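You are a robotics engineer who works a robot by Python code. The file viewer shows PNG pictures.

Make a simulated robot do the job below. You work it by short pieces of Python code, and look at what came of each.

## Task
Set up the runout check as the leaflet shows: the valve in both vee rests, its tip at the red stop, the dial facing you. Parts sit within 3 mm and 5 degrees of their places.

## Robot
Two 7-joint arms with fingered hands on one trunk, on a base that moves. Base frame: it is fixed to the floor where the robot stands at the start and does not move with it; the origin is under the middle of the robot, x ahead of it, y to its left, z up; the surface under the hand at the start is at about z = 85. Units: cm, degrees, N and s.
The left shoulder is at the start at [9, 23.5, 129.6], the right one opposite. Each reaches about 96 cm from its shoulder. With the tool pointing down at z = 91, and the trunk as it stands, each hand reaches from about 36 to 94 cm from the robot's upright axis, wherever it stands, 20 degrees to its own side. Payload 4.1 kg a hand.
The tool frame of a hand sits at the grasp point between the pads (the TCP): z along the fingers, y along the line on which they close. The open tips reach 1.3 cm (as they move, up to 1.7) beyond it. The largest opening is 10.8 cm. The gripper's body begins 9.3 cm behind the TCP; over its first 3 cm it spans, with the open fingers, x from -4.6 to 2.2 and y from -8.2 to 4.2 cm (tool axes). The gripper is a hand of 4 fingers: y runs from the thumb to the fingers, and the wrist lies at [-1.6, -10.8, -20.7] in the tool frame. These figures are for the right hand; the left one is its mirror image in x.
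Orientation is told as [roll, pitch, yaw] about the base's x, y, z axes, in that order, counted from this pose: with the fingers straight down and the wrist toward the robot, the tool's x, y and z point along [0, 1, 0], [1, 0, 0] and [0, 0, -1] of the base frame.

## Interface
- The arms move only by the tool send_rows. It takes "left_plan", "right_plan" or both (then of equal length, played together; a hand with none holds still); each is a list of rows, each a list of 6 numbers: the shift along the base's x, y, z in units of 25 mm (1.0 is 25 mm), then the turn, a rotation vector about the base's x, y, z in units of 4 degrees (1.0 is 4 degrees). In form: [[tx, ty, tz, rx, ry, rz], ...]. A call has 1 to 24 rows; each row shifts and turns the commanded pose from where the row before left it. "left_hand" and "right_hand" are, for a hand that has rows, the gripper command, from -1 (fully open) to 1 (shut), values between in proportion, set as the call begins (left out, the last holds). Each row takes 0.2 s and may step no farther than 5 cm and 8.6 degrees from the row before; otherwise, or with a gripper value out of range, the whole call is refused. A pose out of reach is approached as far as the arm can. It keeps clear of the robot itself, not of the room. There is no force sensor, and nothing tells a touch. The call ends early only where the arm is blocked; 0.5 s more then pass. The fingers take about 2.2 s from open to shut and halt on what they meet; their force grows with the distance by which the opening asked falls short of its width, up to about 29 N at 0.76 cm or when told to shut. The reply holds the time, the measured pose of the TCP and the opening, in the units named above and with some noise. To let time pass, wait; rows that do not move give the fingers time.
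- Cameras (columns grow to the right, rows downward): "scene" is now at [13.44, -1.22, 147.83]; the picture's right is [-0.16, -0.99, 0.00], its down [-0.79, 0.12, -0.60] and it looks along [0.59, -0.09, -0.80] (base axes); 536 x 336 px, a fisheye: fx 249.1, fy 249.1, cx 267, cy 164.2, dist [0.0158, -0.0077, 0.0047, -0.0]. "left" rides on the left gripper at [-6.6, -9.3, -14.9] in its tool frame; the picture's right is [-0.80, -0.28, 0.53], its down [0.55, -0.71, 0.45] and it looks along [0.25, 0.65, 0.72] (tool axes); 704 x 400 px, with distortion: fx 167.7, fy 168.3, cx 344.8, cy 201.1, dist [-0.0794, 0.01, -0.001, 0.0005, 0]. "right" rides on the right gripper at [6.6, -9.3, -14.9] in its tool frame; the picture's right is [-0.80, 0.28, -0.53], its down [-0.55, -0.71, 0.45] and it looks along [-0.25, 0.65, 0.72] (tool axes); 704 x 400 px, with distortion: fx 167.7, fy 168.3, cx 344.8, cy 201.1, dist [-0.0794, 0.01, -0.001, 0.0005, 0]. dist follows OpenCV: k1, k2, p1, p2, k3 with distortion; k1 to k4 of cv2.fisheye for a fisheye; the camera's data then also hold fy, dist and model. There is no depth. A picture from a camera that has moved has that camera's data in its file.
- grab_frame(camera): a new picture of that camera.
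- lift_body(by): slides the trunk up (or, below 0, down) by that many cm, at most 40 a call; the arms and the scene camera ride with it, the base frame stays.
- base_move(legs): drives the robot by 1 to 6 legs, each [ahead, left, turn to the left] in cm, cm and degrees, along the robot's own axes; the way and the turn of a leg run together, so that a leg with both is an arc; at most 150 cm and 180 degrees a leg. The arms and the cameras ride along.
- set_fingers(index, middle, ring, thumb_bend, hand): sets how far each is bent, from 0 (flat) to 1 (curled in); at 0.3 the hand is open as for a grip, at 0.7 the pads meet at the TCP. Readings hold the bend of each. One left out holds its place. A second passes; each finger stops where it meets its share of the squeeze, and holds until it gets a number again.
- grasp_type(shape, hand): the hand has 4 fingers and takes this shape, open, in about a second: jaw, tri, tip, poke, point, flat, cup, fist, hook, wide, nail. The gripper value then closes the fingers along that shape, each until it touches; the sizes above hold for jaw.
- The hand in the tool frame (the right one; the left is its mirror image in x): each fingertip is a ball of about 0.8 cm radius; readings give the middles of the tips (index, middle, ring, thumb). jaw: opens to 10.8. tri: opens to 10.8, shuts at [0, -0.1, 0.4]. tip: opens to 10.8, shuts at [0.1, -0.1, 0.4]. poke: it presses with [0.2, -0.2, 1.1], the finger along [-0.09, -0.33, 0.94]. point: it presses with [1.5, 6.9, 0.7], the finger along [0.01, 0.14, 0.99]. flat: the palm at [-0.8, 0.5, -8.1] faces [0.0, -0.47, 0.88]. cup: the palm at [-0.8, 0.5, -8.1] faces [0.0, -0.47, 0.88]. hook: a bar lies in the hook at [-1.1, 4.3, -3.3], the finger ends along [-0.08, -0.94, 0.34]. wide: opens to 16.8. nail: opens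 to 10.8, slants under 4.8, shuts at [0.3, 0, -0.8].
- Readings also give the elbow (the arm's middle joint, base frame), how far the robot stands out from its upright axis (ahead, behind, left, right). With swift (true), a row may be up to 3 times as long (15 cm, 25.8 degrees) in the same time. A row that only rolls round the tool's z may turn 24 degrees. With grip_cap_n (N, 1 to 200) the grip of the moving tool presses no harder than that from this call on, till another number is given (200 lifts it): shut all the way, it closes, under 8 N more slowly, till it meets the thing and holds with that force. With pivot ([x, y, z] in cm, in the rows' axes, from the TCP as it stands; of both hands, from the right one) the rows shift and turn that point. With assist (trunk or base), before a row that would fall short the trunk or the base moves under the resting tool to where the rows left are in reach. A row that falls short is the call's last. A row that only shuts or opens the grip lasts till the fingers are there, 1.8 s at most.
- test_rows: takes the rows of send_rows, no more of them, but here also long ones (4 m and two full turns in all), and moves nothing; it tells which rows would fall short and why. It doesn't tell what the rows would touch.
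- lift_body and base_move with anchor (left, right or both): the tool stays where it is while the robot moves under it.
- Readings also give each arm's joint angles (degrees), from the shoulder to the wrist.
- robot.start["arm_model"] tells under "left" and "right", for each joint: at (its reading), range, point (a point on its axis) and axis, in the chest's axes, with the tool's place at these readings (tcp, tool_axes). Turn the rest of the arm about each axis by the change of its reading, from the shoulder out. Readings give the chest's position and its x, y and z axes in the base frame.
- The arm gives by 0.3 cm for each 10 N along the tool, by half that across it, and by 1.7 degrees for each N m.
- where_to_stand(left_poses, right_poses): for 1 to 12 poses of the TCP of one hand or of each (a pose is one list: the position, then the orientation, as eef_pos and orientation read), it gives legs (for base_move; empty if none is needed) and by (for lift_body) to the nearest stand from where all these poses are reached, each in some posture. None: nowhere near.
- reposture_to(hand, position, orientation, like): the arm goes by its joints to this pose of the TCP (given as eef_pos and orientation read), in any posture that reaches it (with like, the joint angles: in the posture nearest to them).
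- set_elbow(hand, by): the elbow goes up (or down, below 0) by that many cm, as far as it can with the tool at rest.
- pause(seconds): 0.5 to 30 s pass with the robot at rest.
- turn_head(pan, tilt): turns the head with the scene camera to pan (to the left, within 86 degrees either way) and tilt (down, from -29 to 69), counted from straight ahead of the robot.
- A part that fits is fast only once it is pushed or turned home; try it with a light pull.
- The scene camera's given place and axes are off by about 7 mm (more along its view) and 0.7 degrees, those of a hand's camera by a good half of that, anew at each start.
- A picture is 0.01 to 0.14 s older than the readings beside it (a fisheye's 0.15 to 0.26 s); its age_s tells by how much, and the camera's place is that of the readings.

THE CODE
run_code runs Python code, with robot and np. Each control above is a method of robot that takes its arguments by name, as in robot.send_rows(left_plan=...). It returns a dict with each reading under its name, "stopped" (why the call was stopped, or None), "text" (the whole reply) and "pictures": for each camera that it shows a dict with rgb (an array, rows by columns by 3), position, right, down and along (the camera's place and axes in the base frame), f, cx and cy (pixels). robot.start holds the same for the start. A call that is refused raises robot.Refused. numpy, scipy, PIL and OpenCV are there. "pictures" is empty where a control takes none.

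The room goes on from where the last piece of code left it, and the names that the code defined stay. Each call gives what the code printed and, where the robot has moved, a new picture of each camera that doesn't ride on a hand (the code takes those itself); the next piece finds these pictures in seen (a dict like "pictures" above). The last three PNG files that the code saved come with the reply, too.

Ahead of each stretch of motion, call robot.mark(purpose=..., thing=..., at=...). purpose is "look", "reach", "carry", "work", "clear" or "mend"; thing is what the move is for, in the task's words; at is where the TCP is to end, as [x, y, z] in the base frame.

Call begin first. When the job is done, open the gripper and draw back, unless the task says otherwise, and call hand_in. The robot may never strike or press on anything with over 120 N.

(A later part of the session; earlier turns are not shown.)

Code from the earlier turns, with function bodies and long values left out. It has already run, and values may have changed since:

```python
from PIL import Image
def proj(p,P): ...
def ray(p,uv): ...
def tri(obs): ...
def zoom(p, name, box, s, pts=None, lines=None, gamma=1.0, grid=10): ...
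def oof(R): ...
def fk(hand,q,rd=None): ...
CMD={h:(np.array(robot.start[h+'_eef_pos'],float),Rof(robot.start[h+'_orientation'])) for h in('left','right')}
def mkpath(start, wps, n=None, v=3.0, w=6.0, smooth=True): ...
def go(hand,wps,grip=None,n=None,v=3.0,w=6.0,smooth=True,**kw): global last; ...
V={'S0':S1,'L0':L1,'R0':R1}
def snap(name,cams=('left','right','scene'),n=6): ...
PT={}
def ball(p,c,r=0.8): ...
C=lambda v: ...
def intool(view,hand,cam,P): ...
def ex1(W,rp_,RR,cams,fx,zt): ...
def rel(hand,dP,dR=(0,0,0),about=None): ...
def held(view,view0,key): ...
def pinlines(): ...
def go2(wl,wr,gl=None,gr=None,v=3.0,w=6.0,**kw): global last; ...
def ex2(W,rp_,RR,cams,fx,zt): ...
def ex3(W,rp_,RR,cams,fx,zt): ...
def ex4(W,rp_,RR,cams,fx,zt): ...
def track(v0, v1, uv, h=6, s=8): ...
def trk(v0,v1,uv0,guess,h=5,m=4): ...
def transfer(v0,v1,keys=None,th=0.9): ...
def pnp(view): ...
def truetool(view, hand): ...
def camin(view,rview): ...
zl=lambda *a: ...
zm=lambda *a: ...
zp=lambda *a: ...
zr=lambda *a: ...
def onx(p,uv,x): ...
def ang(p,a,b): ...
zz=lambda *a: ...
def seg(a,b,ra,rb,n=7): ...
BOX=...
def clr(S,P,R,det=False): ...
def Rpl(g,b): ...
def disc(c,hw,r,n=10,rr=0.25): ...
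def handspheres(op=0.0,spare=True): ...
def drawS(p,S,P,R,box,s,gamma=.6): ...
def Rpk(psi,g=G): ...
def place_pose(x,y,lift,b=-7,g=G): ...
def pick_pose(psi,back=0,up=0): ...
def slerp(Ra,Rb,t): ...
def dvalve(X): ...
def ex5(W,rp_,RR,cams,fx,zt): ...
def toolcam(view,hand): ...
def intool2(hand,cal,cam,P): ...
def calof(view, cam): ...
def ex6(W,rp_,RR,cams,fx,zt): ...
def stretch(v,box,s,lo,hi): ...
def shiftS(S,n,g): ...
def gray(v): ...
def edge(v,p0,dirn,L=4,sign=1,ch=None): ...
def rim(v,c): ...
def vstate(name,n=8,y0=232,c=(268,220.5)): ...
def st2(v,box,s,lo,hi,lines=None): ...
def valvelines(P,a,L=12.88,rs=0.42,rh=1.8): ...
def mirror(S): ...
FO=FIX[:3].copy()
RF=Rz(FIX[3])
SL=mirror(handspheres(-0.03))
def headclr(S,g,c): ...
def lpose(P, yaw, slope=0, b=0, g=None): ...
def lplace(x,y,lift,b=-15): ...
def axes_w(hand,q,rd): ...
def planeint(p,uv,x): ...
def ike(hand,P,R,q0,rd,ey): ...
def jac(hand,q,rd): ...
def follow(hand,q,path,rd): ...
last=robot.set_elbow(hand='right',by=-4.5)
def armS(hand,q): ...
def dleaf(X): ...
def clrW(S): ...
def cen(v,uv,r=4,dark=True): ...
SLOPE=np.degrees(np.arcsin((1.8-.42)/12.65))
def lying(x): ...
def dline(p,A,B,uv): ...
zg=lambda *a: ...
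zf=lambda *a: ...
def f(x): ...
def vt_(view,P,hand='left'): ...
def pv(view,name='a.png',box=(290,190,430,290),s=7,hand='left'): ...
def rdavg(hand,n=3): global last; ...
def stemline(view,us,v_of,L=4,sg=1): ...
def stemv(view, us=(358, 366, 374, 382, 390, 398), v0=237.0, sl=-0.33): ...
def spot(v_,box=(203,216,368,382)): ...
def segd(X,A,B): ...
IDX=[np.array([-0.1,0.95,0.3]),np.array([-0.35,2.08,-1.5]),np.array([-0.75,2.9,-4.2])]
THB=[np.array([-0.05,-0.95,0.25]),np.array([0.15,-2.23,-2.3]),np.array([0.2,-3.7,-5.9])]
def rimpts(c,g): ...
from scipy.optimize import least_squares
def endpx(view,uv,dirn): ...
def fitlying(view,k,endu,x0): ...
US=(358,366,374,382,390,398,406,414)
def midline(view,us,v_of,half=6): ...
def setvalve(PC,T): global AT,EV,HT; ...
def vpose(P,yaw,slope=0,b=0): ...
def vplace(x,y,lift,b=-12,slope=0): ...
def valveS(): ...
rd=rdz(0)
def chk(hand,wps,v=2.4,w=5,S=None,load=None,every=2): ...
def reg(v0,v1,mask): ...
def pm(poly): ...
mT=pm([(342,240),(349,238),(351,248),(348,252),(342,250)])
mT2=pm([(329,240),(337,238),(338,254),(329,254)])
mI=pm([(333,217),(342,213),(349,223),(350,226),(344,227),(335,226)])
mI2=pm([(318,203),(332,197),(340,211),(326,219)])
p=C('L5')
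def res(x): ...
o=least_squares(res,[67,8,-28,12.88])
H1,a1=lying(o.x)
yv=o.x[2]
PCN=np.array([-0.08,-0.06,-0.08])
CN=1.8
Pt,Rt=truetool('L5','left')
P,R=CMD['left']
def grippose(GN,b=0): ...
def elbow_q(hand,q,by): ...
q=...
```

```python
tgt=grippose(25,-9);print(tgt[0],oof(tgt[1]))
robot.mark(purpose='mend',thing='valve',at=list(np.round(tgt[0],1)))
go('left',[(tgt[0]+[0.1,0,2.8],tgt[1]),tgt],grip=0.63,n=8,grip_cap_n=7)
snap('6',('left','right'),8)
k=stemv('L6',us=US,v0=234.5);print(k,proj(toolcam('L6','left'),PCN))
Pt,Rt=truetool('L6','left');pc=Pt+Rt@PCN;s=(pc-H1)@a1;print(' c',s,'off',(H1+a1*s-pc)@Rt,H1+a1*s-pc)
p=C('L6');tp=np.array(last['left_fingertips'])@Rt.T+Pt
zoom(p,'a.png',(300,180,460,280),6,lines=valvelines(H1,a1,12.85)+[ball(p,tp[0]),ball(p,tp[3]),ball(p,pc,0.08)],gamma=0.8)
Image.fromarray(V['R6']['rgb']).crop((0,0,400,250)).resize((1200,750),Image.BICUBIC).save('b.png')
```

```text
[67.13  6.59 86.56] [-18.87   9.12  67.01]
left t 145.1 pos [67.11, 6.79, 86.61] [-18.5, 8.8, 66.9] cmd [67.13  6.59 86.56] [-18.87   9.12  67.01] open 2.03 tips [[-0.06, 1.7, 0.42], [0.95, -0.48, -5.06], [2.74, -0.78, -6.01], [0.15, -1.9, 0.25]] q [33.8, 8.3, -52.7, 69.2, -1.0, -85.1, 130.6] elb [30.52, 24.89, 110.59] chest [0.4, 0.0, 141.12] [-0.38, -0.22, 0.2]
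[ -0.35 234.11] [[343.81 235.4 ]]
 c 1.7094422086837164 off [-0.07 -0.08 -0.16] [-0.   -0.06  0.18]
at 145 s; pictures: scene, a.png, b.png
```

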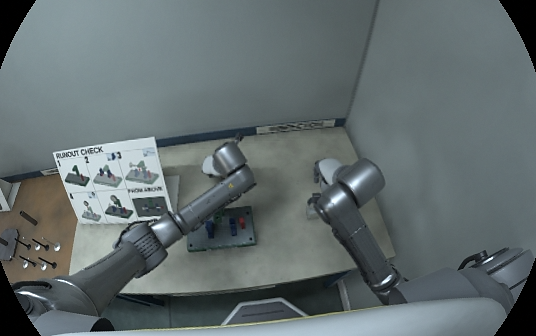

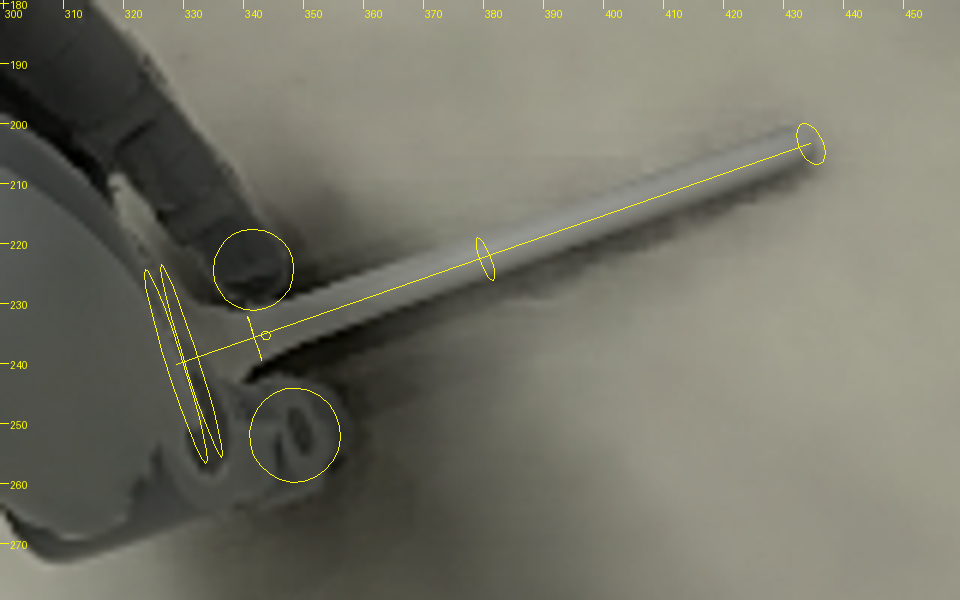

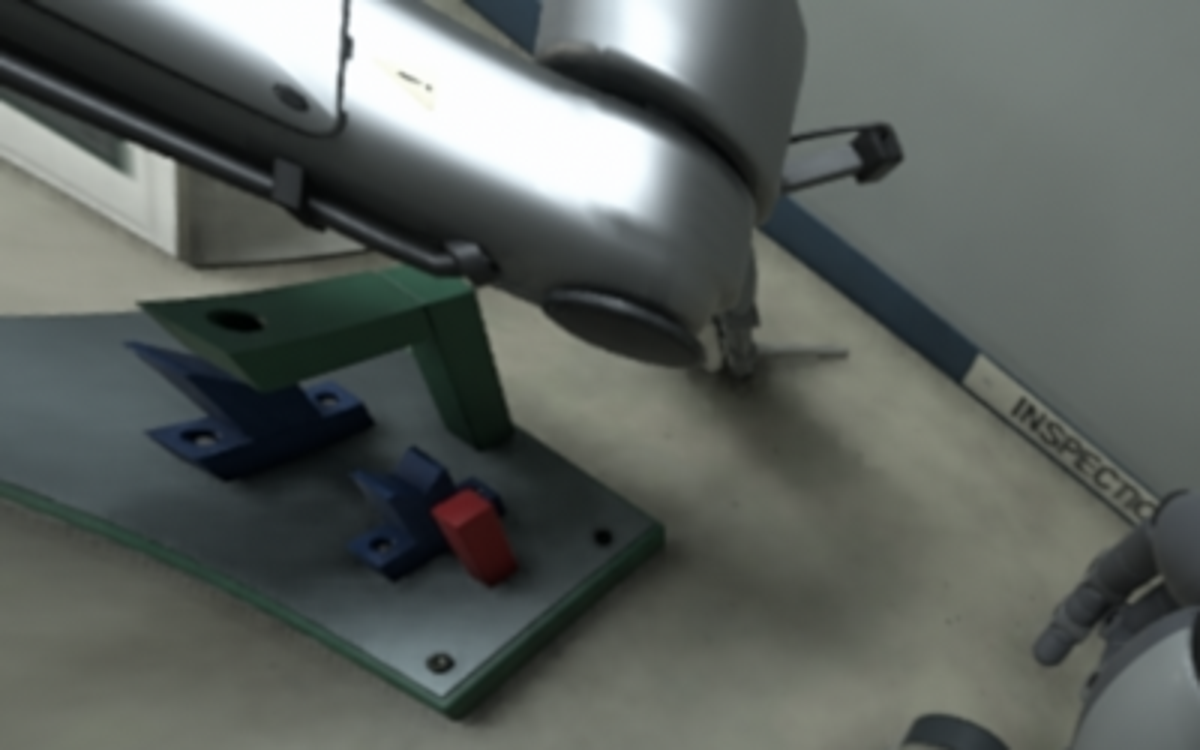

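```python
go('left',[CMD['left']],grip=0.85,n=3,grip_cap_n=7)
snap('7',('left',),8)
def gapm(v_):
    r=[reg('LK',v_,m_) for m_ in (mT,mT2,mI,mI2)]
    print(v_,'thumb',r[0],'thumbIP',r[1][0],'idx',r[2],'idxPIP',r[3][0],'gap',round(r[0][0][1]-r[2][0][1],2))
gapm('L7');print(stemv('L7',us=US,v0=234.5))
go('left',[CMD['left']],grip=1.0,n=3,grip_cap_n=7)
snap('8',('left',),8)
gapm('L8');print(stemv('L8',us=US,v0=234.5))
i1=pv('L8',None,(315,195,445,260),8)
im=Image.new('RGB',(1040,520+352));im.paste(i1,(0,0))
for i,v_ in enumerate(('LZ','L7','L8')): im.paste(st2(v_,(322,218,362,262),8,20,110),(i*330,520))
im.save('a.png')
```

```text
left t 146.6 pos [67.13, 6.84, 86.58] [-18.5, 8.8, 66.9] cmd [67.13  6.59 86.56] [-18.87   9.12  67.01] open 0.46 tips [[-0.09, 0.78, 0.33], [0.9, -0.33, -5.86], [2.74, -0.6, -6.74], [-0.11, -0.84, 0.36]] q [33.8, 8.3, -52.7, 69.3, -1.0, -85.0, 130.6] elb [30.52, 24.89, 110.59] chest [0.43, 0.0, 141.12] [-0.38, -0.22, 0.2]
L7 thumb (array([-0.48, -2.16]), np.float32(0.26)) thumbIP [-0.06 -1.08] idx (array([ -7.48, -10.52]), np.float32(0.25)) idxPIP [-0.1   0.58] gap 8.36
[ -0.3  231.02]
left t 147.7 pos [67.13, 6.84, 86.59] [-18.5, 8.8, 66.9] cmd [67.13  6.59 86.56] [-18.87   9.12  67.01] open 0.41 tips [[-0.11, 0.59, 0.29], [0.91, -0.39, -6.22], [2.68, -0.44, -7.04], [-0.14, -0.59, 0.23]] q [33.8, 8.3, -52.7, 69.3, -1.0, -85.0, 130.6] elb [30.52, 24.89, 110.59] chest [0.43, 0.0, 141.12] [-0.38, -0.22, 0.2]
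L8 thumb (array([-0.92, -4.53]), np.float32(0.32)) thumbIP [-0.21 -2.78] idx (array([ -7.57, -10.22]), np.float32(0.25)) idxPIP [0.02 1.14] gap 5.69
[ -0.38 235.53]
tipdist 1.181905241548577 mid [-0.12  0.    0.26] [[345.61 235.67]]
at 148 s; pictures: scene, a.png
```

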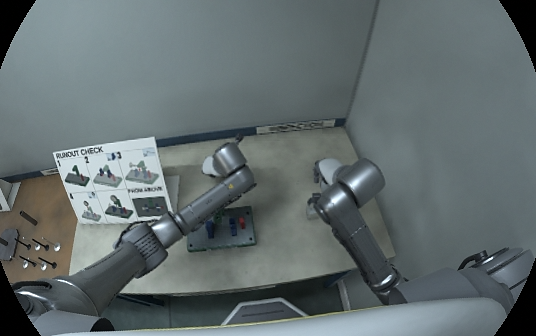

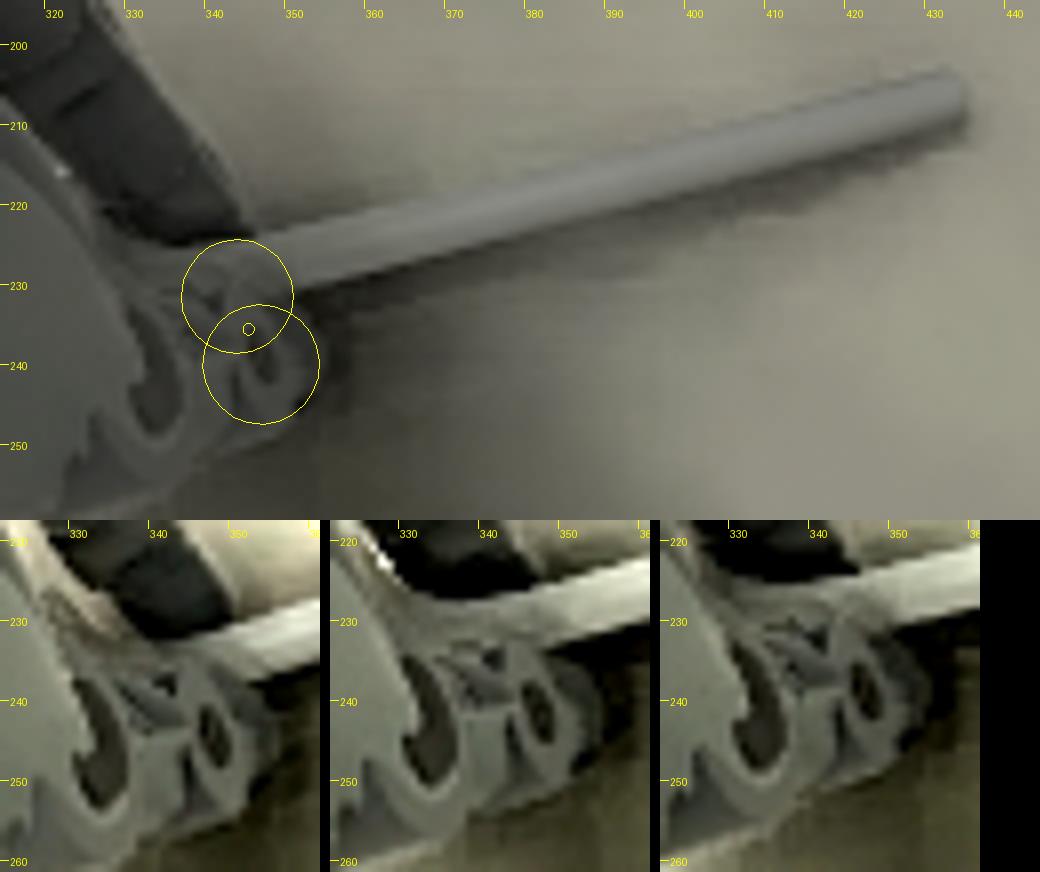

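```python
go('left',[CMD['left']],grip=0.64,n=3)
snap('9',('left','right'),8)
k=stemv('L9',us=US,v0=234.5);print(k)
p=C('L9');Pt,Rt=truetool('L9','left');tp=np.array(last['left_fingertips'])@Rt.T+Pt;pc=Pt+Rt@PCN
zoom(p,'a.png',(300,180,460,280),6,lines=valvelines(H1,a1,12.85)+[ball(p,tp[0]),ball(p,tp[3]),ball(p,pc,0.08)],gamma=0.8)
print([(v_,truetool(v_,'left')[0]) for v_ in ('L6','L7','L8','L9','LX','LY','LZ')])
```

```text
left t 149.3 pos [67.12, 6.84, 86.62] [-18.5, 8.8, 66.9] cmd [67.13  6.59 86.56] [-18.87   9.12  67.01] open 1.91 tips [[-0.03, 1.7, 0.42], [0.87, -0.39, -5.06], [2.72, -0.78, -6.03], [0.0, -1.94, 0.3]] q [33.8, 8.3, -52.7, 69.3, -1.0, -85.0, 130.6] elb [30.52, 24.89, 110.59] chest [0.41, 0.0, 141.12] [-0.38, -0.22, 0.2]
[ -0.32 235.59]
[('L6', array([66.99,  6.71, 86.52])), ('L7', array([67.15,  6.65, 86.62])), ('L8', array([67.15,  6.64, 86.62])), ('L9', array([67.15,  6.65, 86.65])), ('LX', array([69.47,  8.73, 87.  ])), ('LY', array([69.46,  8.88, 86.9 ])), ('LZ', array([69.43,  8.83, 86.87]))]
at 149 s; pictures: scene, a.png
```

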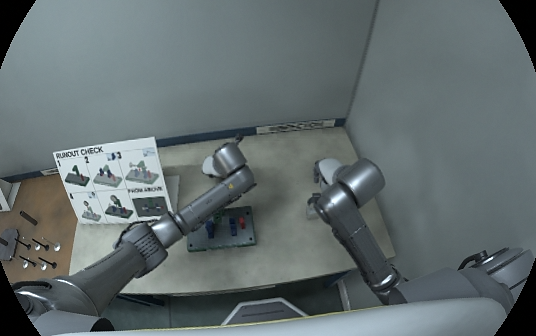

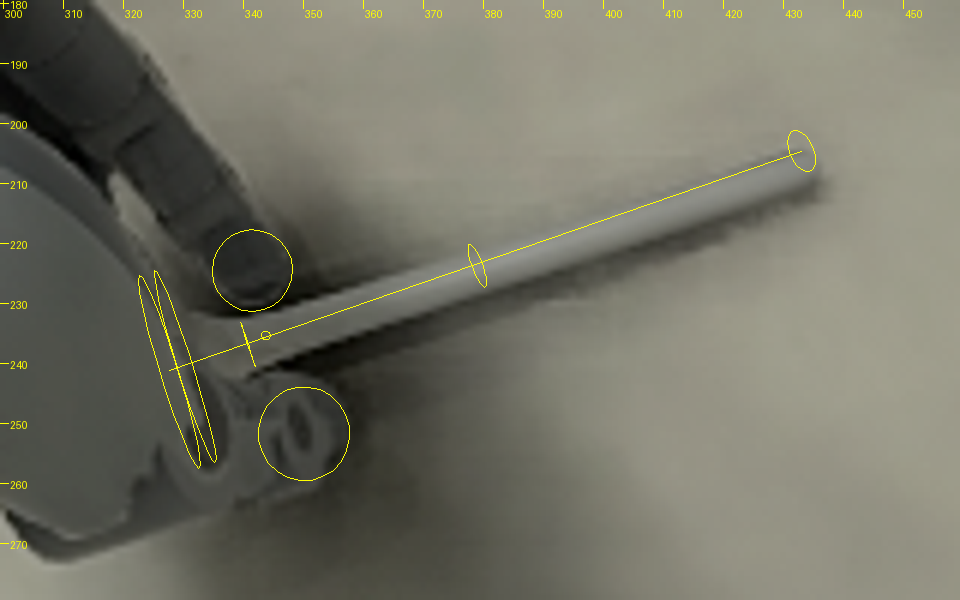

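```python
def fitlying2(view,x0):
    k=stemv(view,us=US,v0=235);k=np.array([k[0]+0.008,k[1]]);e=endpx(view,(433.5,k[1]+k[0]*88),(1,k[0]));p=C(view)
    def res(x):
        H,a=lying(x);q=proj(p,np.array([H+a*s for s in np.linspace(1.5,12.85,30)]))
        r=[np.interp(u,q[:,0],q[:,1])-(k[1]+k[0]*(u-345.5)) for u in (358,386,414)]
        return r+[proj(p,valvelines(H,a,12.85)[4])[:,0].max()-e[0]-0.3]
    o=least_squares(res,x0);H,a=lying(o.x);Pt,Rt=truetool(view,'left');pc=Pt+Rt@PCN;s=(pc-H)@a
    print(view,k,e,o.x,'c',round(s,2),'off tool',(H+a*s-pc)@Rt,'world',H+a*s-pc);return H,a,o.x[2]
PCN=np.array([-0.1,-0.07,0.12])
fitlying2('LX',[68,9,-28]);fitlying2('L6',[65.5,7.3,-24]);H2,a2,y2=fitlying2('L9',[65.5,7.3,-24])
```

```text
LX [ -0.33 236.56] [434.23 207.14] [ 67.97   9.44 -27.92] c 1.79 off tool [ 0.05 -0.01  0.11] world [-0.02 -0.   -0.12]
L6 [ -0.34 234.03] [435.58 203.28] [ 65.39   7.43 -24.57] c 1.94 off tool [-0.15  0.02 -0.31] world [0.06 0.05 0.34]
L9 [ -0.31 235.59] [436.19 207.18] [ 65.41   7.37 -26.1 ] c 2.05 off tool [-0.08 -0.07 -0.17] world [ 0.   -0.05  0.2 ]
at 149 s; pictures: none, as the robot has not moved
```

```python
robot.mark(purpose='mend',thing='valve',at=[67.13,6.59,86.75])
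go('left',[rel('left',[0,0,0.19])],grip=0.74,n=2)
snap('a1',('left',),8);fitlying2('La1',[65.5,7.3,-24]);print(truetool('La1','left')[0])
for v_ in('L9','La1'): print(stemv(v_,us=US,v0=235))
```

```text
left t 150.6 pos [67.08, 6.67, 86.76] [-18.5, 8.8, 66.9] cmd [67.13  6.59 86.75] [-18.87   9.12  67.01] open 1.18 tips [[-0.08, 1.06, 0.33], [0.9, -0.35, -5.94], [2.71, -0.71, -6.76], [-0.1, -1.1, 0.24]] q [33.8, 8.3, -52.6, 69.5, -1.0, -85.3, 130.5] elb [30.52, 24.89, 110.59] chest [0.43, 0.0, 141.12] [-0.38, -0.22, 0.2]
La1 [ -0.3  234.52] [435.57 207.27] [ 65.52   7.46 -26.51] c 2.07 off tool [-0.07  0.08 -0.13] world [0.06 0.09 0.13]
[67.22  6.58 86.71]
[ -0.32 235.59]
[ -0.31 234.52]
at 151 s; pictures: scene
```

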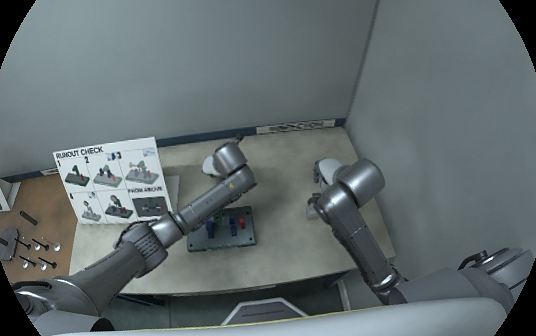

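```python
mI=pm([(332,214),(341,210),(347,219),(348,223),(343,224),(334,223)])
for v_ in ('LP','LY','LZ','La1'): gapm(v_)
i1=pv('La1',None,(315,195,445,260),8)
im=Image.new('RGB',(1040,520+352));im.paste(i1,(0,0))
for i,v_ in enumerate(('LY','La1','L7')): im.paste(st2(v_,(322,218,362,262),8,20,110),(i*330,520))
im.save('a.png');print(last['text'])
```

```text
LP thumb (array([-0.05,  0.12]), np.float32(0.16)) thumbIP [0.09 1.  ] idx (array([-0.44, -0.5 ]), np.float32(0.09)) idxPIP [-0.32 -0.58] gap 0.63
LY thumb (array([0.18, 1.68]), np.float32(0.25)) thumbIP [0.12 2.28] idx (array([-0.64, -0.69]), np.float32(0.15)) idxPIP [-0.37 -0.63] gap 2.37
LZ thumb (array([0.04, 0.95]), np.float32(0.2)) thumbIP [0.13 1.79] idx (array([0.59, 0.18]), np.float32(0.17)) idxPIP [0.6  0.16] gap 0.77
La1 thumb (array([0.06, 1.07]), np.float32(0.2)) thumbIP [0.18 2.17] idx (array([-1.04, -1.55]), np.float32(0.17)) idxPIP [-0.82 -1.58] gap 2.62
tipdist 2.1619666972458202 mid [-0.09 -0.02  0.29] [[345.53 236.05]]
clock: 150.6
left_eef_pos: [67.08, 6.67, 86.76]
left_orientation: [-18.5, 8.8, 66.9]
left_opening: 1.18
left_shape: tip
left_bend: [0.68, 0.99, 1.0, 0.66]
left_fingertips: [[-0.08, 1.06, 0.33], [0.9, -0.35, -5.94], [2.71, -0.71, -6.76], [-0.1, -1.1, 0.24]]
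left_joint angles: [33.8, 8.3, -52.6, 69.5, -1.0, -85.3, 130.5]
left_elbow: [30.52, 24.89, 110.59]
right_eef_pos: [46.2, -21.37, 101.16]
right_orientation: [0.0, -0.1, 2.1]
right_opening: 5.38
right_shape: tip
right_bend: [0.5, 0.93, 0.95, 0.5]
right_fingertips: [[0.04, 3.52, 0.45], [-0.95, -0.34, -5.13], [-2.67, -0.82, -5.98], [-0.29, -3.49, 0.26]]
right_joint angles: [-2.2, 16.8, -24.7, 134.7, -2.1, -91.8, 27.1]
right_elbow: [8.0, -33.63, 103.78]
left joints allow a turn about the tool's z of: [200.0, -80.0]
trunk travel left (down, up): [-91.9, 2.1]
robot x, y, heading: [-0.38, -0.22, 0.2]
stands out: [69.0, 28.9, 32.8, 41.1]
chest position: [0.43, 0.0, 141.12]
chest axes: [[1.0, 0.0, -0.0031], [0.0, 1.0, 0.0006], [0.0031, -0.0006, 1.0]]
head pan, tilt: [-9.0, 53.1]
at 151 s; pictures: a.png
```

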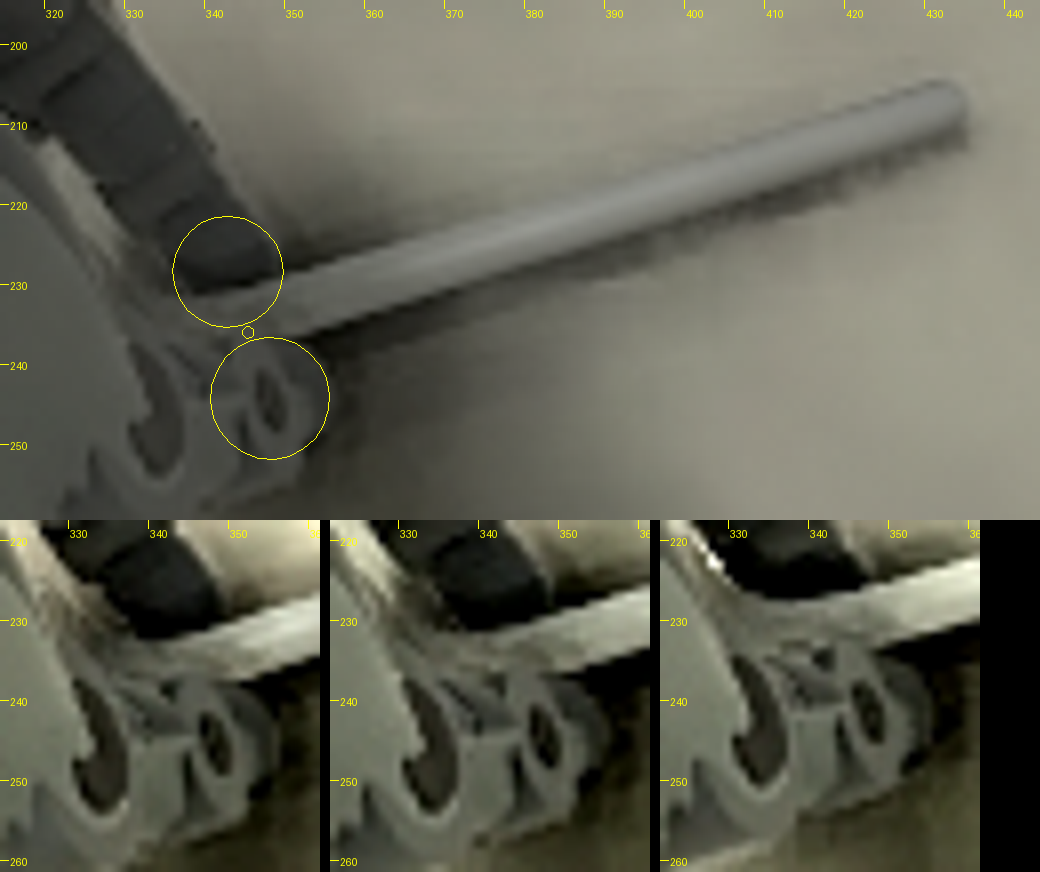

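```python
go('left',[CMD['left']],grip=1.0,n=4,grip_cap_n=7.5)
snap('a2',('left',),8);gapm('La2');print(stemv('La2',us=US,v0=234.7))
i1=pv('La2',None,(315,195,445,260),8)
im=Image.new('RGB',(1040,520+352));im.paste(i1,(0,0))
for i,v_ in enumerate(('LZ','La1','La2')): im.paste(st2(v_,(322,218,362,262),8,20,110),(i*330,520))
im.save('a.png')
```

```text
left t 151.9 pos [67.07, 6.69, 86.76] [-18.5, 8.8, 66.9] cmd [67.13  6.59 86.75] [-18.87   9.12  67.01] open 0.85 tips [[-0.05, 1.05, 0.45], [0.94, -0.16, -6.46], [2.71, -0.35, -7.06], [-0.17, -1.05, 0.16]] q [33.8, 8.3, -52.6, 69.5, -1.0, -85.3, 130.5] elb [30.52, 24.89, 110.59] chest [0.41, 0.0, 141.12] [-0.38, -0.22, 0.2]
La2 thumb (array([-0.19, -0.43]), np.float32(0.17)) thumbIP [0.11 0.76] idx (array([-0.62, -0.47]), np.float32(0.15)) idxPIP [-0.43 -0.44] gap 0.03
[ -0.31 234.54]
tipdist 2.1233228675827895 mid [-0.11  0.    0.3 ] [[345.71 235.86]]
at 152 s; pictures: scene, a.png
```

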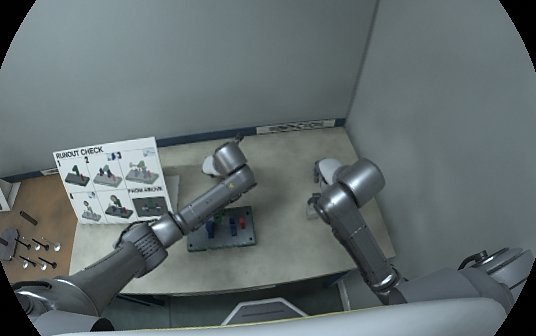

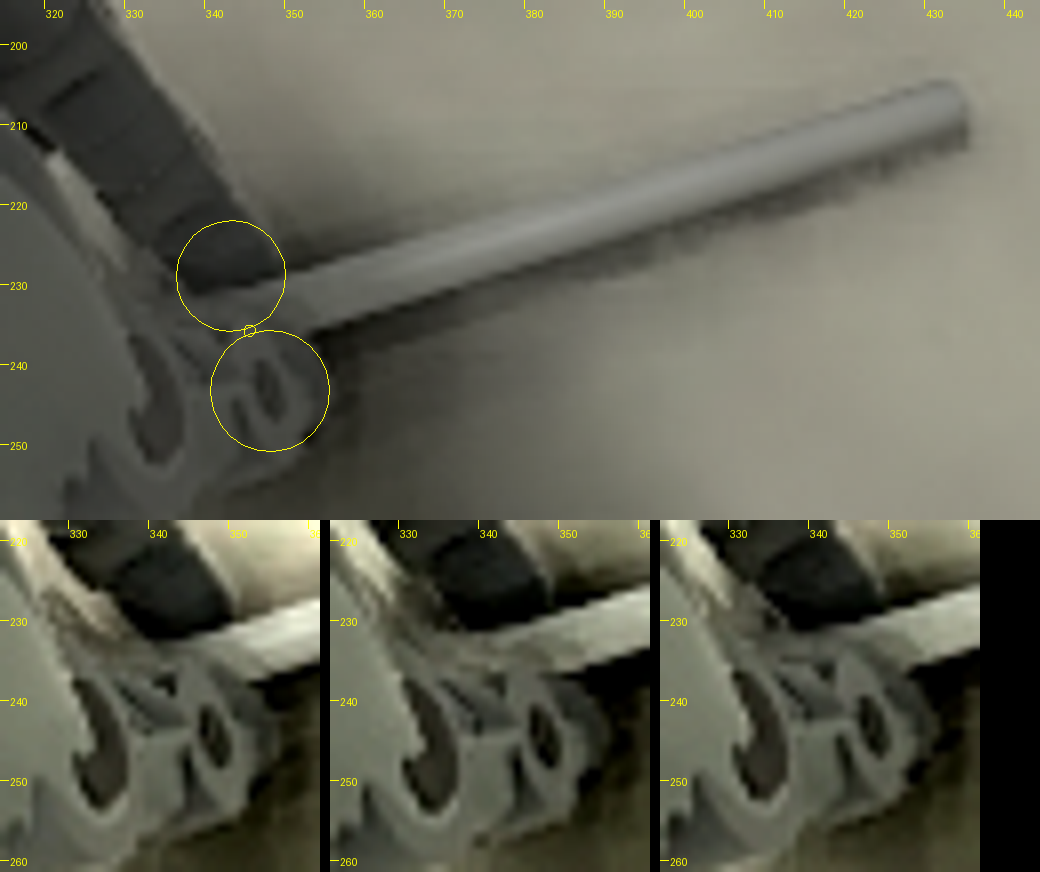

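```python
P,R=CMD['left'];pcw=P+R@PCN
def leanmore(deg,dP):
    P,R=CMD['left'];ax=R[:,1];pcw=P+R@PCN
    c=[rel('left',dP,ax*deg*s,about=pcw) for s in(1,-1)];return min(c,key=lambda x:abs(x[1][2,2]))
t=leanmore(7,[0,0,3.6]);print(oof(t[1]));chk('left',[t],every=10)
robot.mark(purpose='carry',thing='valve',at=list(np.round(t[0],1)))
go('left',[t],n=7)
snap('a3',('left','right'),8);gapm('La3')
i1=pv('La3',None,(315,195,445,260),8)
im=Image.new('RGB',(1040,520+352));im.paste(i1,(0,0))
for i,v_ in enumerate(('L3','La2','La3')): im.paste(st2(v_,(322,218,362,262),8,20,110),(i*330,520))
im.save('a.png')
zoom(C('Ra3'),'b.png',(210,80,310,135),9,gamma=0.7)
```

```text
[-25.87   9.12  67.01]
[67.1  6.6 88.5] [-22.   9.  67.] [ 32.  10. -52.  75.  -3. -86. 132.] [ 30.  26. 110.] load None hand (2.5, 11.1) arm (2.7, 15.1)
[67.1  6.6 90.3] [-26.   9.  67.] [ 31.  11. -52.  79.  -6. -87. 134.] [ 30.  26. 109.] load None hand (4.3, 10.5) arm (3.2, 15.2)
2
left t 153.8 pos [67.04, 6.72, 90.43] [-25.4, 8.8, 66.7] cmd [67.12  6.59 90.33] [-25.87   9.12  67.01] open 0.85 tips [[-0.05, 1.05, 0.45], [0.94, -0.16, -6.46], [2.71, -0.35, -7.06], [-0.17, -1.05, 0.16]] q [31.5, 11.1, -52.2, 78.9, -5.1, -86.8, 133.9] elb [29.4, 26.72, 109.58] chest [0.36, -0.22, 140.93] [-0.38, -0.22, 0.2]
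La3 thumb (array([-0.19, -0.43]), np.float32(0.38)) thumbIP [0.1  0.75] idx (array([-1.36, -1.88]), np.float32(0.24)) idxPIP [-0.6  -0.79] gap 1.45
tipdist 2.1233228675827895 mid [-0.11  0.    0.3 ] [[345.71 235.86]]
at 154 s; pictures: scene, a.png, b.png
```

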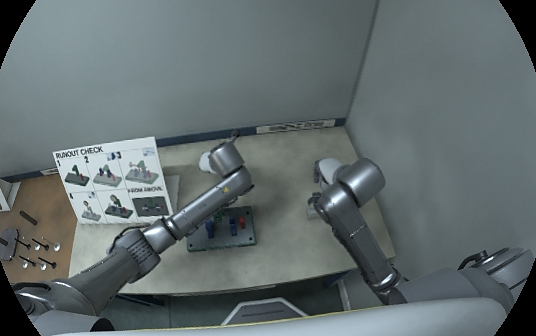

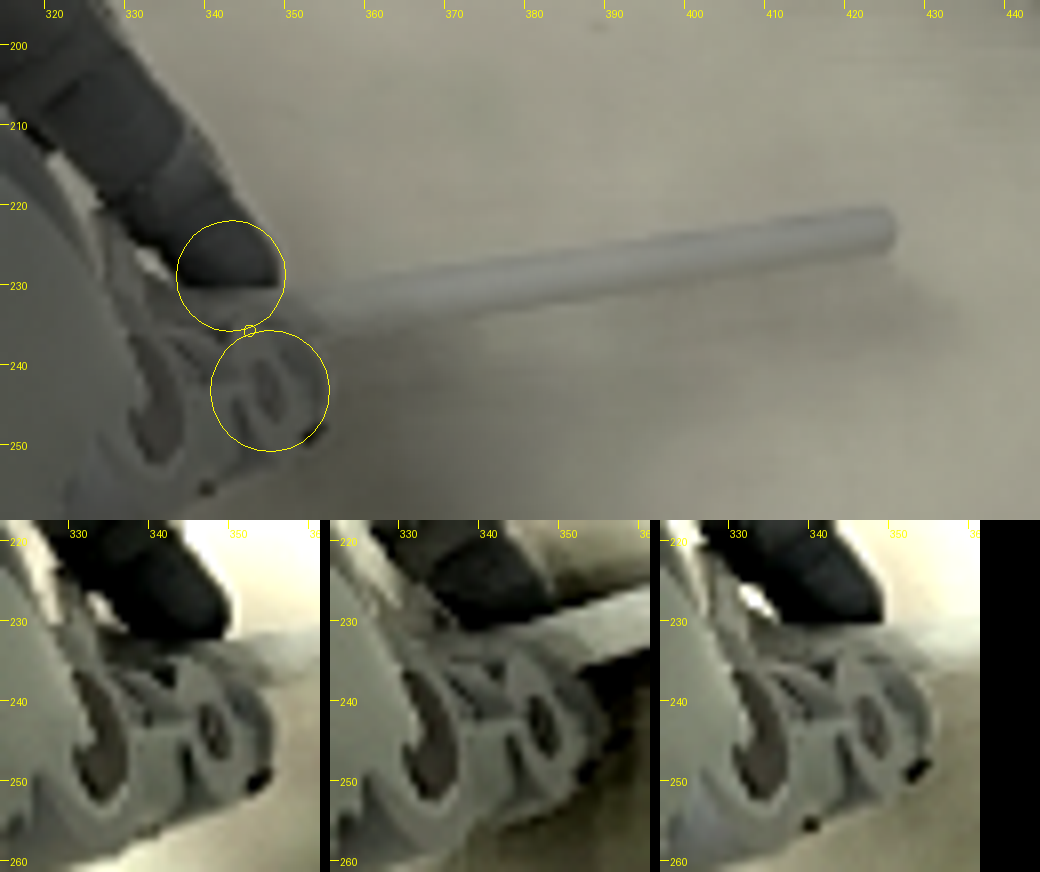

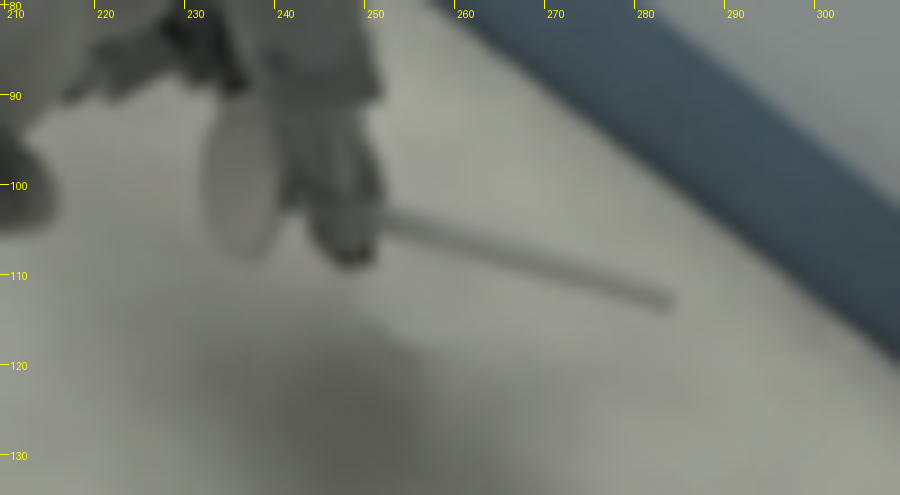

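```python
def inhand(view,k0=(-0.14,234.3),ue=426.5):
    m=midline(view,range(378,422,5),lambda u:k0[1]+(u-345.5)*k0[0]);k=np.polyfit(m[:,0]-345.5,m[:,3],1);e=edge(view,(ue,k[1]+k[0]*(ue-345.5)),(1,k[0]),L=3,sign=1)
    tipuv=np.array([e[0]-1.9,k[1]+k[0]*(e[0]-1.9-345.5)]);print(view,np.round(k,3),tipuv,'v@380',k[1]+k[0]*34.5);return k,tipuv
np.set_printoptions(precision=3)
k,tipuv=inhand('La3')
last=robot.pause(seconds=1.5)
snap('a4',('left','right'),8);k,tipuv=inhand('La4');gapm('La4')
Pt,Rt=truetool('La4','left')
# right camera: stem end
gR=gray('Ra4');us=np.arange(258,281,2);vs=[]
for u in us:
    v=104+(u-253)*0.295;seg_=gR[int(v)-4:int(v)+6,u];bg=np.linspace(seg_[0],seg_[-1],10);w=np.clip(bg-seg_,0,None);vs.append(int(v)-4+(w*np.arange(10)).sum()/w.sum())
kr=np.polyfit(us,vs,1);er=edge('Ra4',(284.3,np.polyval(kr,284.3)),(1,kr[0]),L=2.5,sign=1);print(kr,er)
ur=er[0]-0.7;T,rs=tri([(C('La4'),tipuv),(C('Ra4'),(ur,np.polyval(kr,ur)))]);print(T,rs,(T-Pt)@Rt)
# stem line as the cut of the two sight planes
def plane(p,uv1,uv2):
    n=np.cross(ray(p,uv1),ray(p,uv2));n/=np.linalg.norm(n);return n,n@p['position']
n1,d1=plane(C('La4'),(378,k[1]+k[0]*32.5),tipuv);n2,d2=plane(C('Ra4'),(258,np.polyval(kr,258)),(282,np.polyval(kr,282)))
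a=np.cross(n1,n2);a/=np.linalg.norm(a);a*=np.sign(a[0]);at=a@Rt;print('dir',a,at,np.degrees(np.arctan2(at[2],-at[0])),np.degrees(np.arcsin(at[1])),'angle of planes',np.degrees(np.arccos(abs(n1@n2))))
t=(T-Pt)@Rt;print('pinch pt',t-at*((t-PCN)@at),(t-PCN)@at)
for Ln in (10.7,10.9,11.1):
    p=toolcam('La4','left');d=ray(p,tipuv);d/=np.linalg.norm(d);o=p['position']-PCN;b=o@d;s=-b+np.sqrt(b*b-(o@o-Ln**2));t=o+d*s;print(Ln,t+PCN,np.degrees(np.arctan2(t[2],-t[0])),np.degrees(np.arcsin(t[1]/Ln)))
```

```text
La3 [ -0.146 234.867] [424.671 223.312] v@380 229.83157084813516
La4 [ -0.144 234.886] [424.599 223.475] v@380 229.9088863493012
La4 thumb (array([-0.213, -0.429]), np.float32(0.36)) thumbIP [0.084 0.741] idx (array([-1.345, -1.854]), np.float32(0.23)) idxPIP [-0.575 -0.757] gap 1.42
[ 0.293 30.228] [284.414 113.609]
[76.632  1.576 87.044] [array([0.3, 0. ]), array([-0.2, -0. ])] [-8.257 -0.272  7.855]
dir [ 0.845 -0.466 -0.262] [-0.748 -0.053  0.661] 41.47174283015836 -3.031885168281881 angle of planes 35.75118452075019
pinch pt [0.145 0.322 0.429] 11.228870117413702
10.7 [-8.179 -0.543  7.12 ] 40.90861241617541 -2.5350801014887505
10.9 [-8.197 -0.427  7.409] 41.9924783469024 -1.8751250779094353
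11.1 [-8.215 -0.313  7.69 ] 43.01061726915739 -1.2541181667712755
at 155 s; pictures: scene
```

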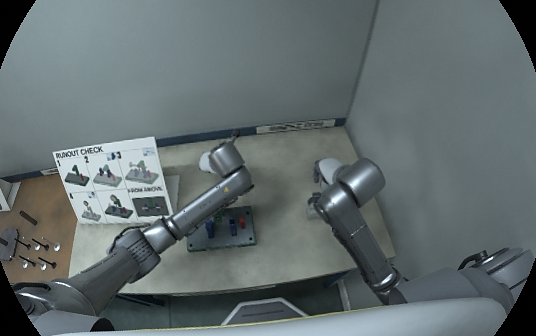

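```python
PCN=np.array([-0.11,0.04,0.07]);TT=np.array([-8.21,-0.38,7.53]);setvalve(PCN,TT);print(HT,np.linalg.norm(TT-PCN))
BP=-7
print(oof(vpose([0,0,0],62,16,-9)[1]),oof(CMD['left'][1]))
wc=[vpose([63,7.5,96.0],51,9,-8),vpose([54,9.0,99.4],27,2,BP),vpose([45,11.5,99.6],8,0,BP),vplace(-3.3,5.4,4.9,BP),vplace(-3.3,5.8,1.65,BP)]
chk('left',wc,load=valveS())
path=mkpath(CMD['left'],wc,24);Ps=np.array([CMD['left'][0]]+[p[0] for p in path]);print(np.linalg.norm(np.diff(Ps,axis=0),axis=1).round(2))
```

```text
[ 1.257  0.111 -1.189] 11.01989110654003
[-26.148   8.034  66.618] [-25.867   9.123  67.005]
[66.5  6.7 91.4] [-27.   9.  65.] [ 30.  12. -52.  83.  -6. -87. 133.] [ 29.  28. 109.] load 3.0 hand (5.3, 10.0) arm (3.7, 15.1)
[64.9  7.1 93.9] [-30.   8.  60.] [ 28.  16. -53.  92.  -7. -87. 131.] [ 28.  30. 109.] load 6.1 hand (7.8, 8.8) arm (5.3, 15.2)
[62.6  7.6 96.2] [-34.   8.  54.] [ 24.  21. -54. 101.  -8. -85. 128.] [ 26.  34. 108.] load 9.0 hand (6.9, 8.0) arm (7.0, 15.8)
[59.7  8.1 97.8] [-36.   8.  45.] [ 21.  27. -54. 110.  -7. -80. 124.] [ 24.  38. 109.] load 6.8 hand (5.7, 7.6) arm (9.2, 16.4)
[56.3  8.6 99.1] [-39.   7.  35.] [ 18.  33. -55. 118.  -6. -73. 121.] [ 21.  42. 110.] load 3.9 hand (4.1, 8.1) arm (11.3, 17.7)
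[52.3  9.4 99.4] [-41.   7.  26.] [ 14.  41. -56. 124.  -4. -63. 117.] [ 19.  46. 112.] load 1.9 hand (2.3, 8.8) arm (14.0, 19.1)
[47.8 10.7 99.6] [-42.   7.  16.] [ 11.  48. -57. 128.  -2. -54. 113.] [ 16.  50. 114.] load 2.6 hand (2.5, 9.8) arm (17.6, 21.1)
[43.8 12.1 99.4] [-42.   7.   9.] [  8.  55. -59. 131.  -1. -45. 109.] [ 14.  54. 117.] load 2.4 hand (3.2, 11.3) arm (20.6, 22.8)
[40.7 13.6 97.4] [-42.   7.   4.] [  4.  59. -59. 130.  -2. -36. 106.] [ 11.  55. 119.] load 1.8 hand (3.8, 11.9) arm (19.0, 23.3)
[40.6 14.  95. ] [-42.   7.   3.] [  3.  58. -60. 126.  -2. -32. 105.] [ 11.  55. 118.] load 1.8 hand (2.3, 10.7) arm (16.6, 22.0)
[40.6 14.1 93.7] [-42.   7.   3.] [  3.  57. -60. 124.  -3. -31. 105.] [ 11.  54. 118.] load 2.0 hand (1.5, 10.1) arm (15.4, 21.4)
20
[1.01 1.2  1.34 1.4  1.39 1.31 1.34 1.4  1.45 1.49 1.54 1.59 1.7  1.89 1.96 1.92 1.78 1.7  1.96 1.67 1.08 1.05 1.14 1.03]
at 155 s; pictures: none, as the robot has not moved
```

```python
robot.mark(purpose='carry',thing='valve',at=list(np.round(vplace(0,5.6,0,BP)[0],1)))
go('left',wc,n=24)
snap('a5',n=8)
pv('La5','a.png',(290,150,490,290),5)
zoom(C('Ra5'),'b.png',(0,50,240,250),5,gamma=0.8,grid=20)
```

```text
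left t 161.3 pos [40.7, 14.31, 93.93] [-41.9, 7.0, 3.0] cmd [40.612 14.101 93.735] [-42.377   6.995   2.734] open 0.75 tips [[-0.05, 1.05, 0.45], [0.87, -0.3, -6.38], [2.71, -0.35, -7.06], [-0.08, -1.01, 0.32]] q [2.6, 56.3, -59.2, 123.7, -2.3, -31.6, 103.7] elb [10.12, 54.26, 117.85] chest [0.25, 0.03, 141.09] [-0.38, -0.22, 0.2]
tipdist 2.0643158673032573 mid [-0.065  0.02   0.385] [[345.719 236.126]]
at 161 s; pictures: scene, a.png, b.png
```

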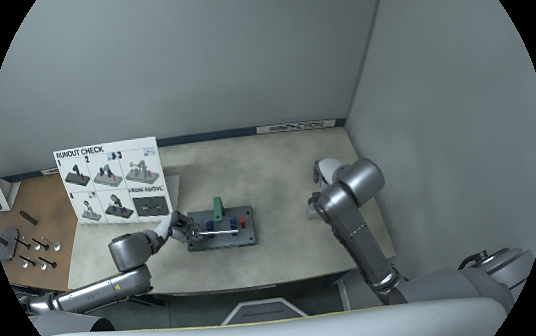

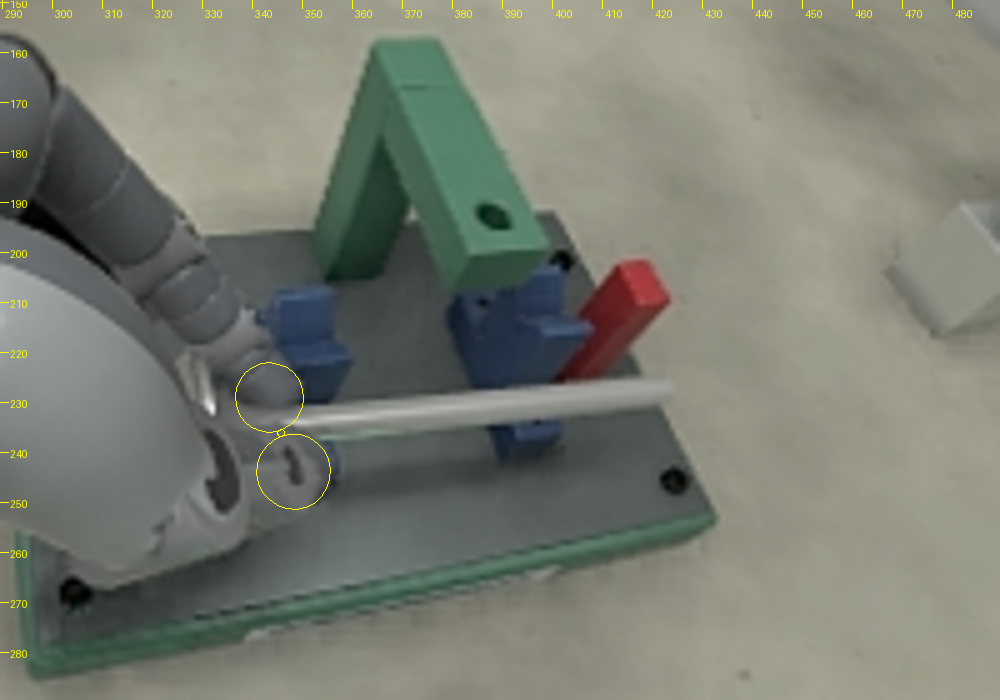

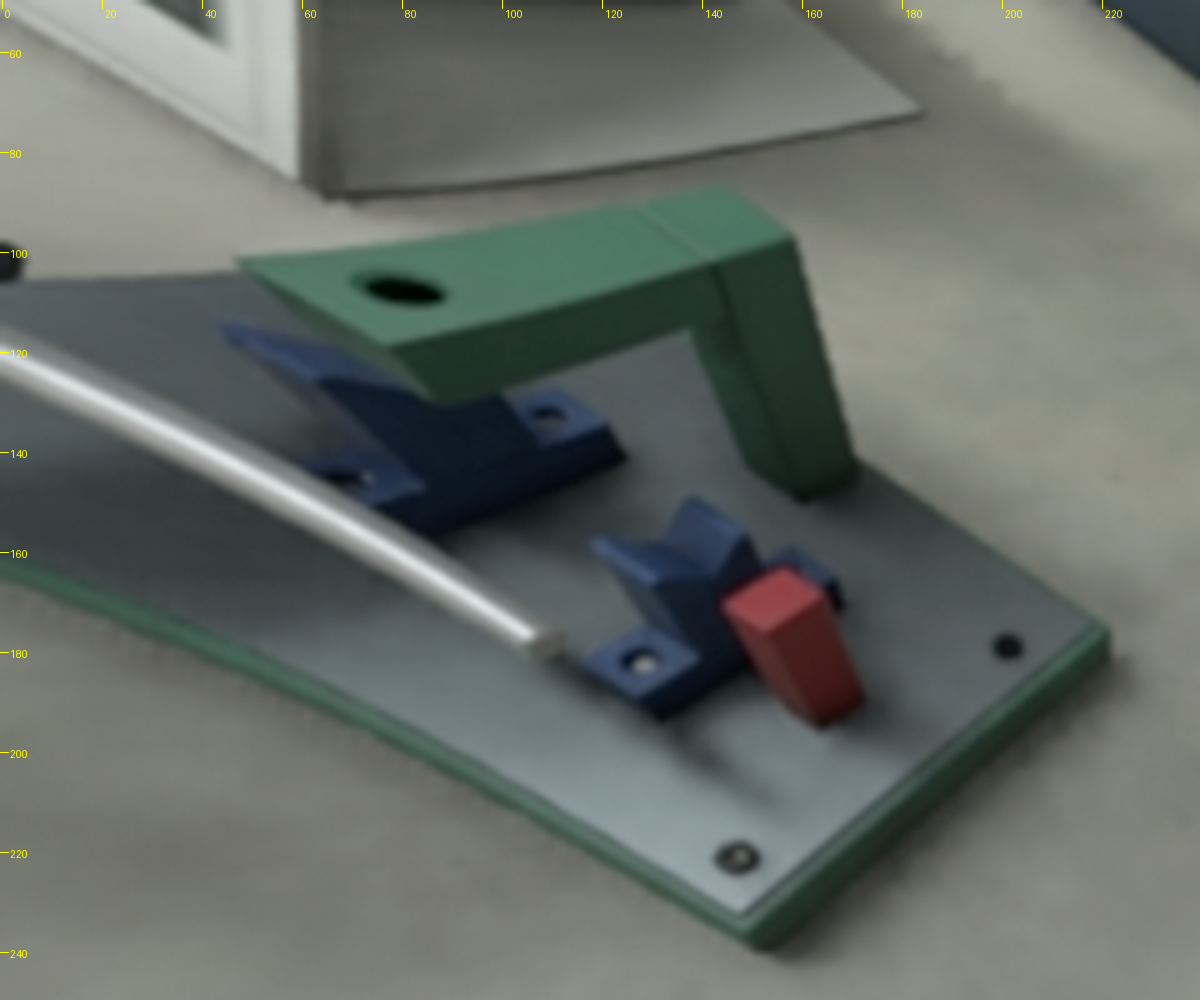

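```python
print({k:np.round((v-FO)@RF,2) for k,v in PT.items()})
def fixlines():
    out=[]
    for k_ in ('arm','stop','twR','twL'):
        a,b=BOX[k_];c=np.array([[x,y,z] for x in(a[0],b[0]) for y in(a[1],b[1]) for z in(a[2],b[2])])
        for i,j in((1,3),(3,7),(7,5),(5,1),(0,1),(2,3),(4,5),(6,7)): out.append(FO+np.linspace(c[i],c[j],5)@RF.T)
    return out
zoom(C('La5'),'a.png',(290,150,440,290),7,lines=fixlines(),pts=np.array(list(PT.values())))
zoom(C('Ra5'),'b.png',(0,70,240,250),5,gamma=0.8,grid=20,lines=fixlines(),pts=np.array(list(PT.values())))
```

```text
{'screwFR': array([ 4.5 , -8.59,  0.12]), 'screwFL': array([ 4.5 , 10.37,  0.12]), 'screwNR': array([-4.5 , -8.59,  0.12]), 'pinFLb': array([2. , 3.7, 0. ]), 'pinNLb': array([-2. ,  3.7,  0. ]), 'pinFRb': array([ 2. , -3.7,  0. ]), 'pinNRb': array([-2. , -3.7,  0. ]), 'hole': array([0.  , 0.  , 8.92]), 'redFR': array([ 0.77, -7.27,  5.28]), 'redFL': array([ 0.77, -6.14,  5.28]), 'armNL': array([-1.07,  1.08,  8.92]), 'armNR': array([-1.07, -1.08,  8.92]), 'vtip': array([32.9 ,  6.64, 10.43]), 'vhead': array([32.89,  6.63, -2.28]), 'v1hole': array([24.37, -5.4 , -0.81]), 'v2holeR': array([ -5.39, -27.  ,  -1.19]), 'leafBack': array([24.56, 15.57, -2.25]), 'sign': array([ 40.31, -16.05,  -1.47]), 'redNR': array([-0.77, -7.27,  5.28]), 'redNL': array([-0.77, -6.14,  5.28]), 'armFR': array([ 6.61, -1.08,  8.92]), 'armFL': array([6.61, 1.08, 8.92]), 'redNRb': array([-0.77, -7.27,  0.  ]), 'postNRb': array([ 4.6 , -1.09,  0.12]), 'pinNLt': array([-2.  ,  3.7 ,  1.57]), 'pinNRt': array([-2.  , -3.7 ,  1.57]), 'pinFRt': array([ 2.  , -3.7 ,  1.57]), 'v2holeL': array([ -6.58, -23.18,  -0.75]), 'dialhub': array([  1.1 , -30.19,   6.06]), 'holdNL': array([  0.04, -28.37,  -2.64]), 'holdNLt': array([ -0.01, -28.11,   2.45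]), 'holdNRt': array([  0.06, -32.05,   2.28]), 'rIdx': array([ 25.01, -33.32,  28.25]), 'rTh': array([ 12.78, -33.91,  28.29]), 'armNLb': array([-1.07,  1.08,  7.41]), 'armNRb': array([-1.07, -1.08,  7.41]), 'screwNL': array([-4.5 , 10.37,  0.12]), 'redNLb': array([-0.77, -6.14,  0.  ]), 'pinFLt': array([2.  , 3.7 , 1.57]), 'redFLb': array([ 0.77, -6.14,  0.  ]), 'redFRb': array([ 0.77, -7.27,  0.  ]), 'rIdx_i': array([29.48, -6.41,  5.61]), 'lIdx_i': array([-0.48, 14.24,  8.54]), 'rIdx_q': array([30.3 , 10.42, 11.16])}
at 161 s; pictures: a.png, b.png
```

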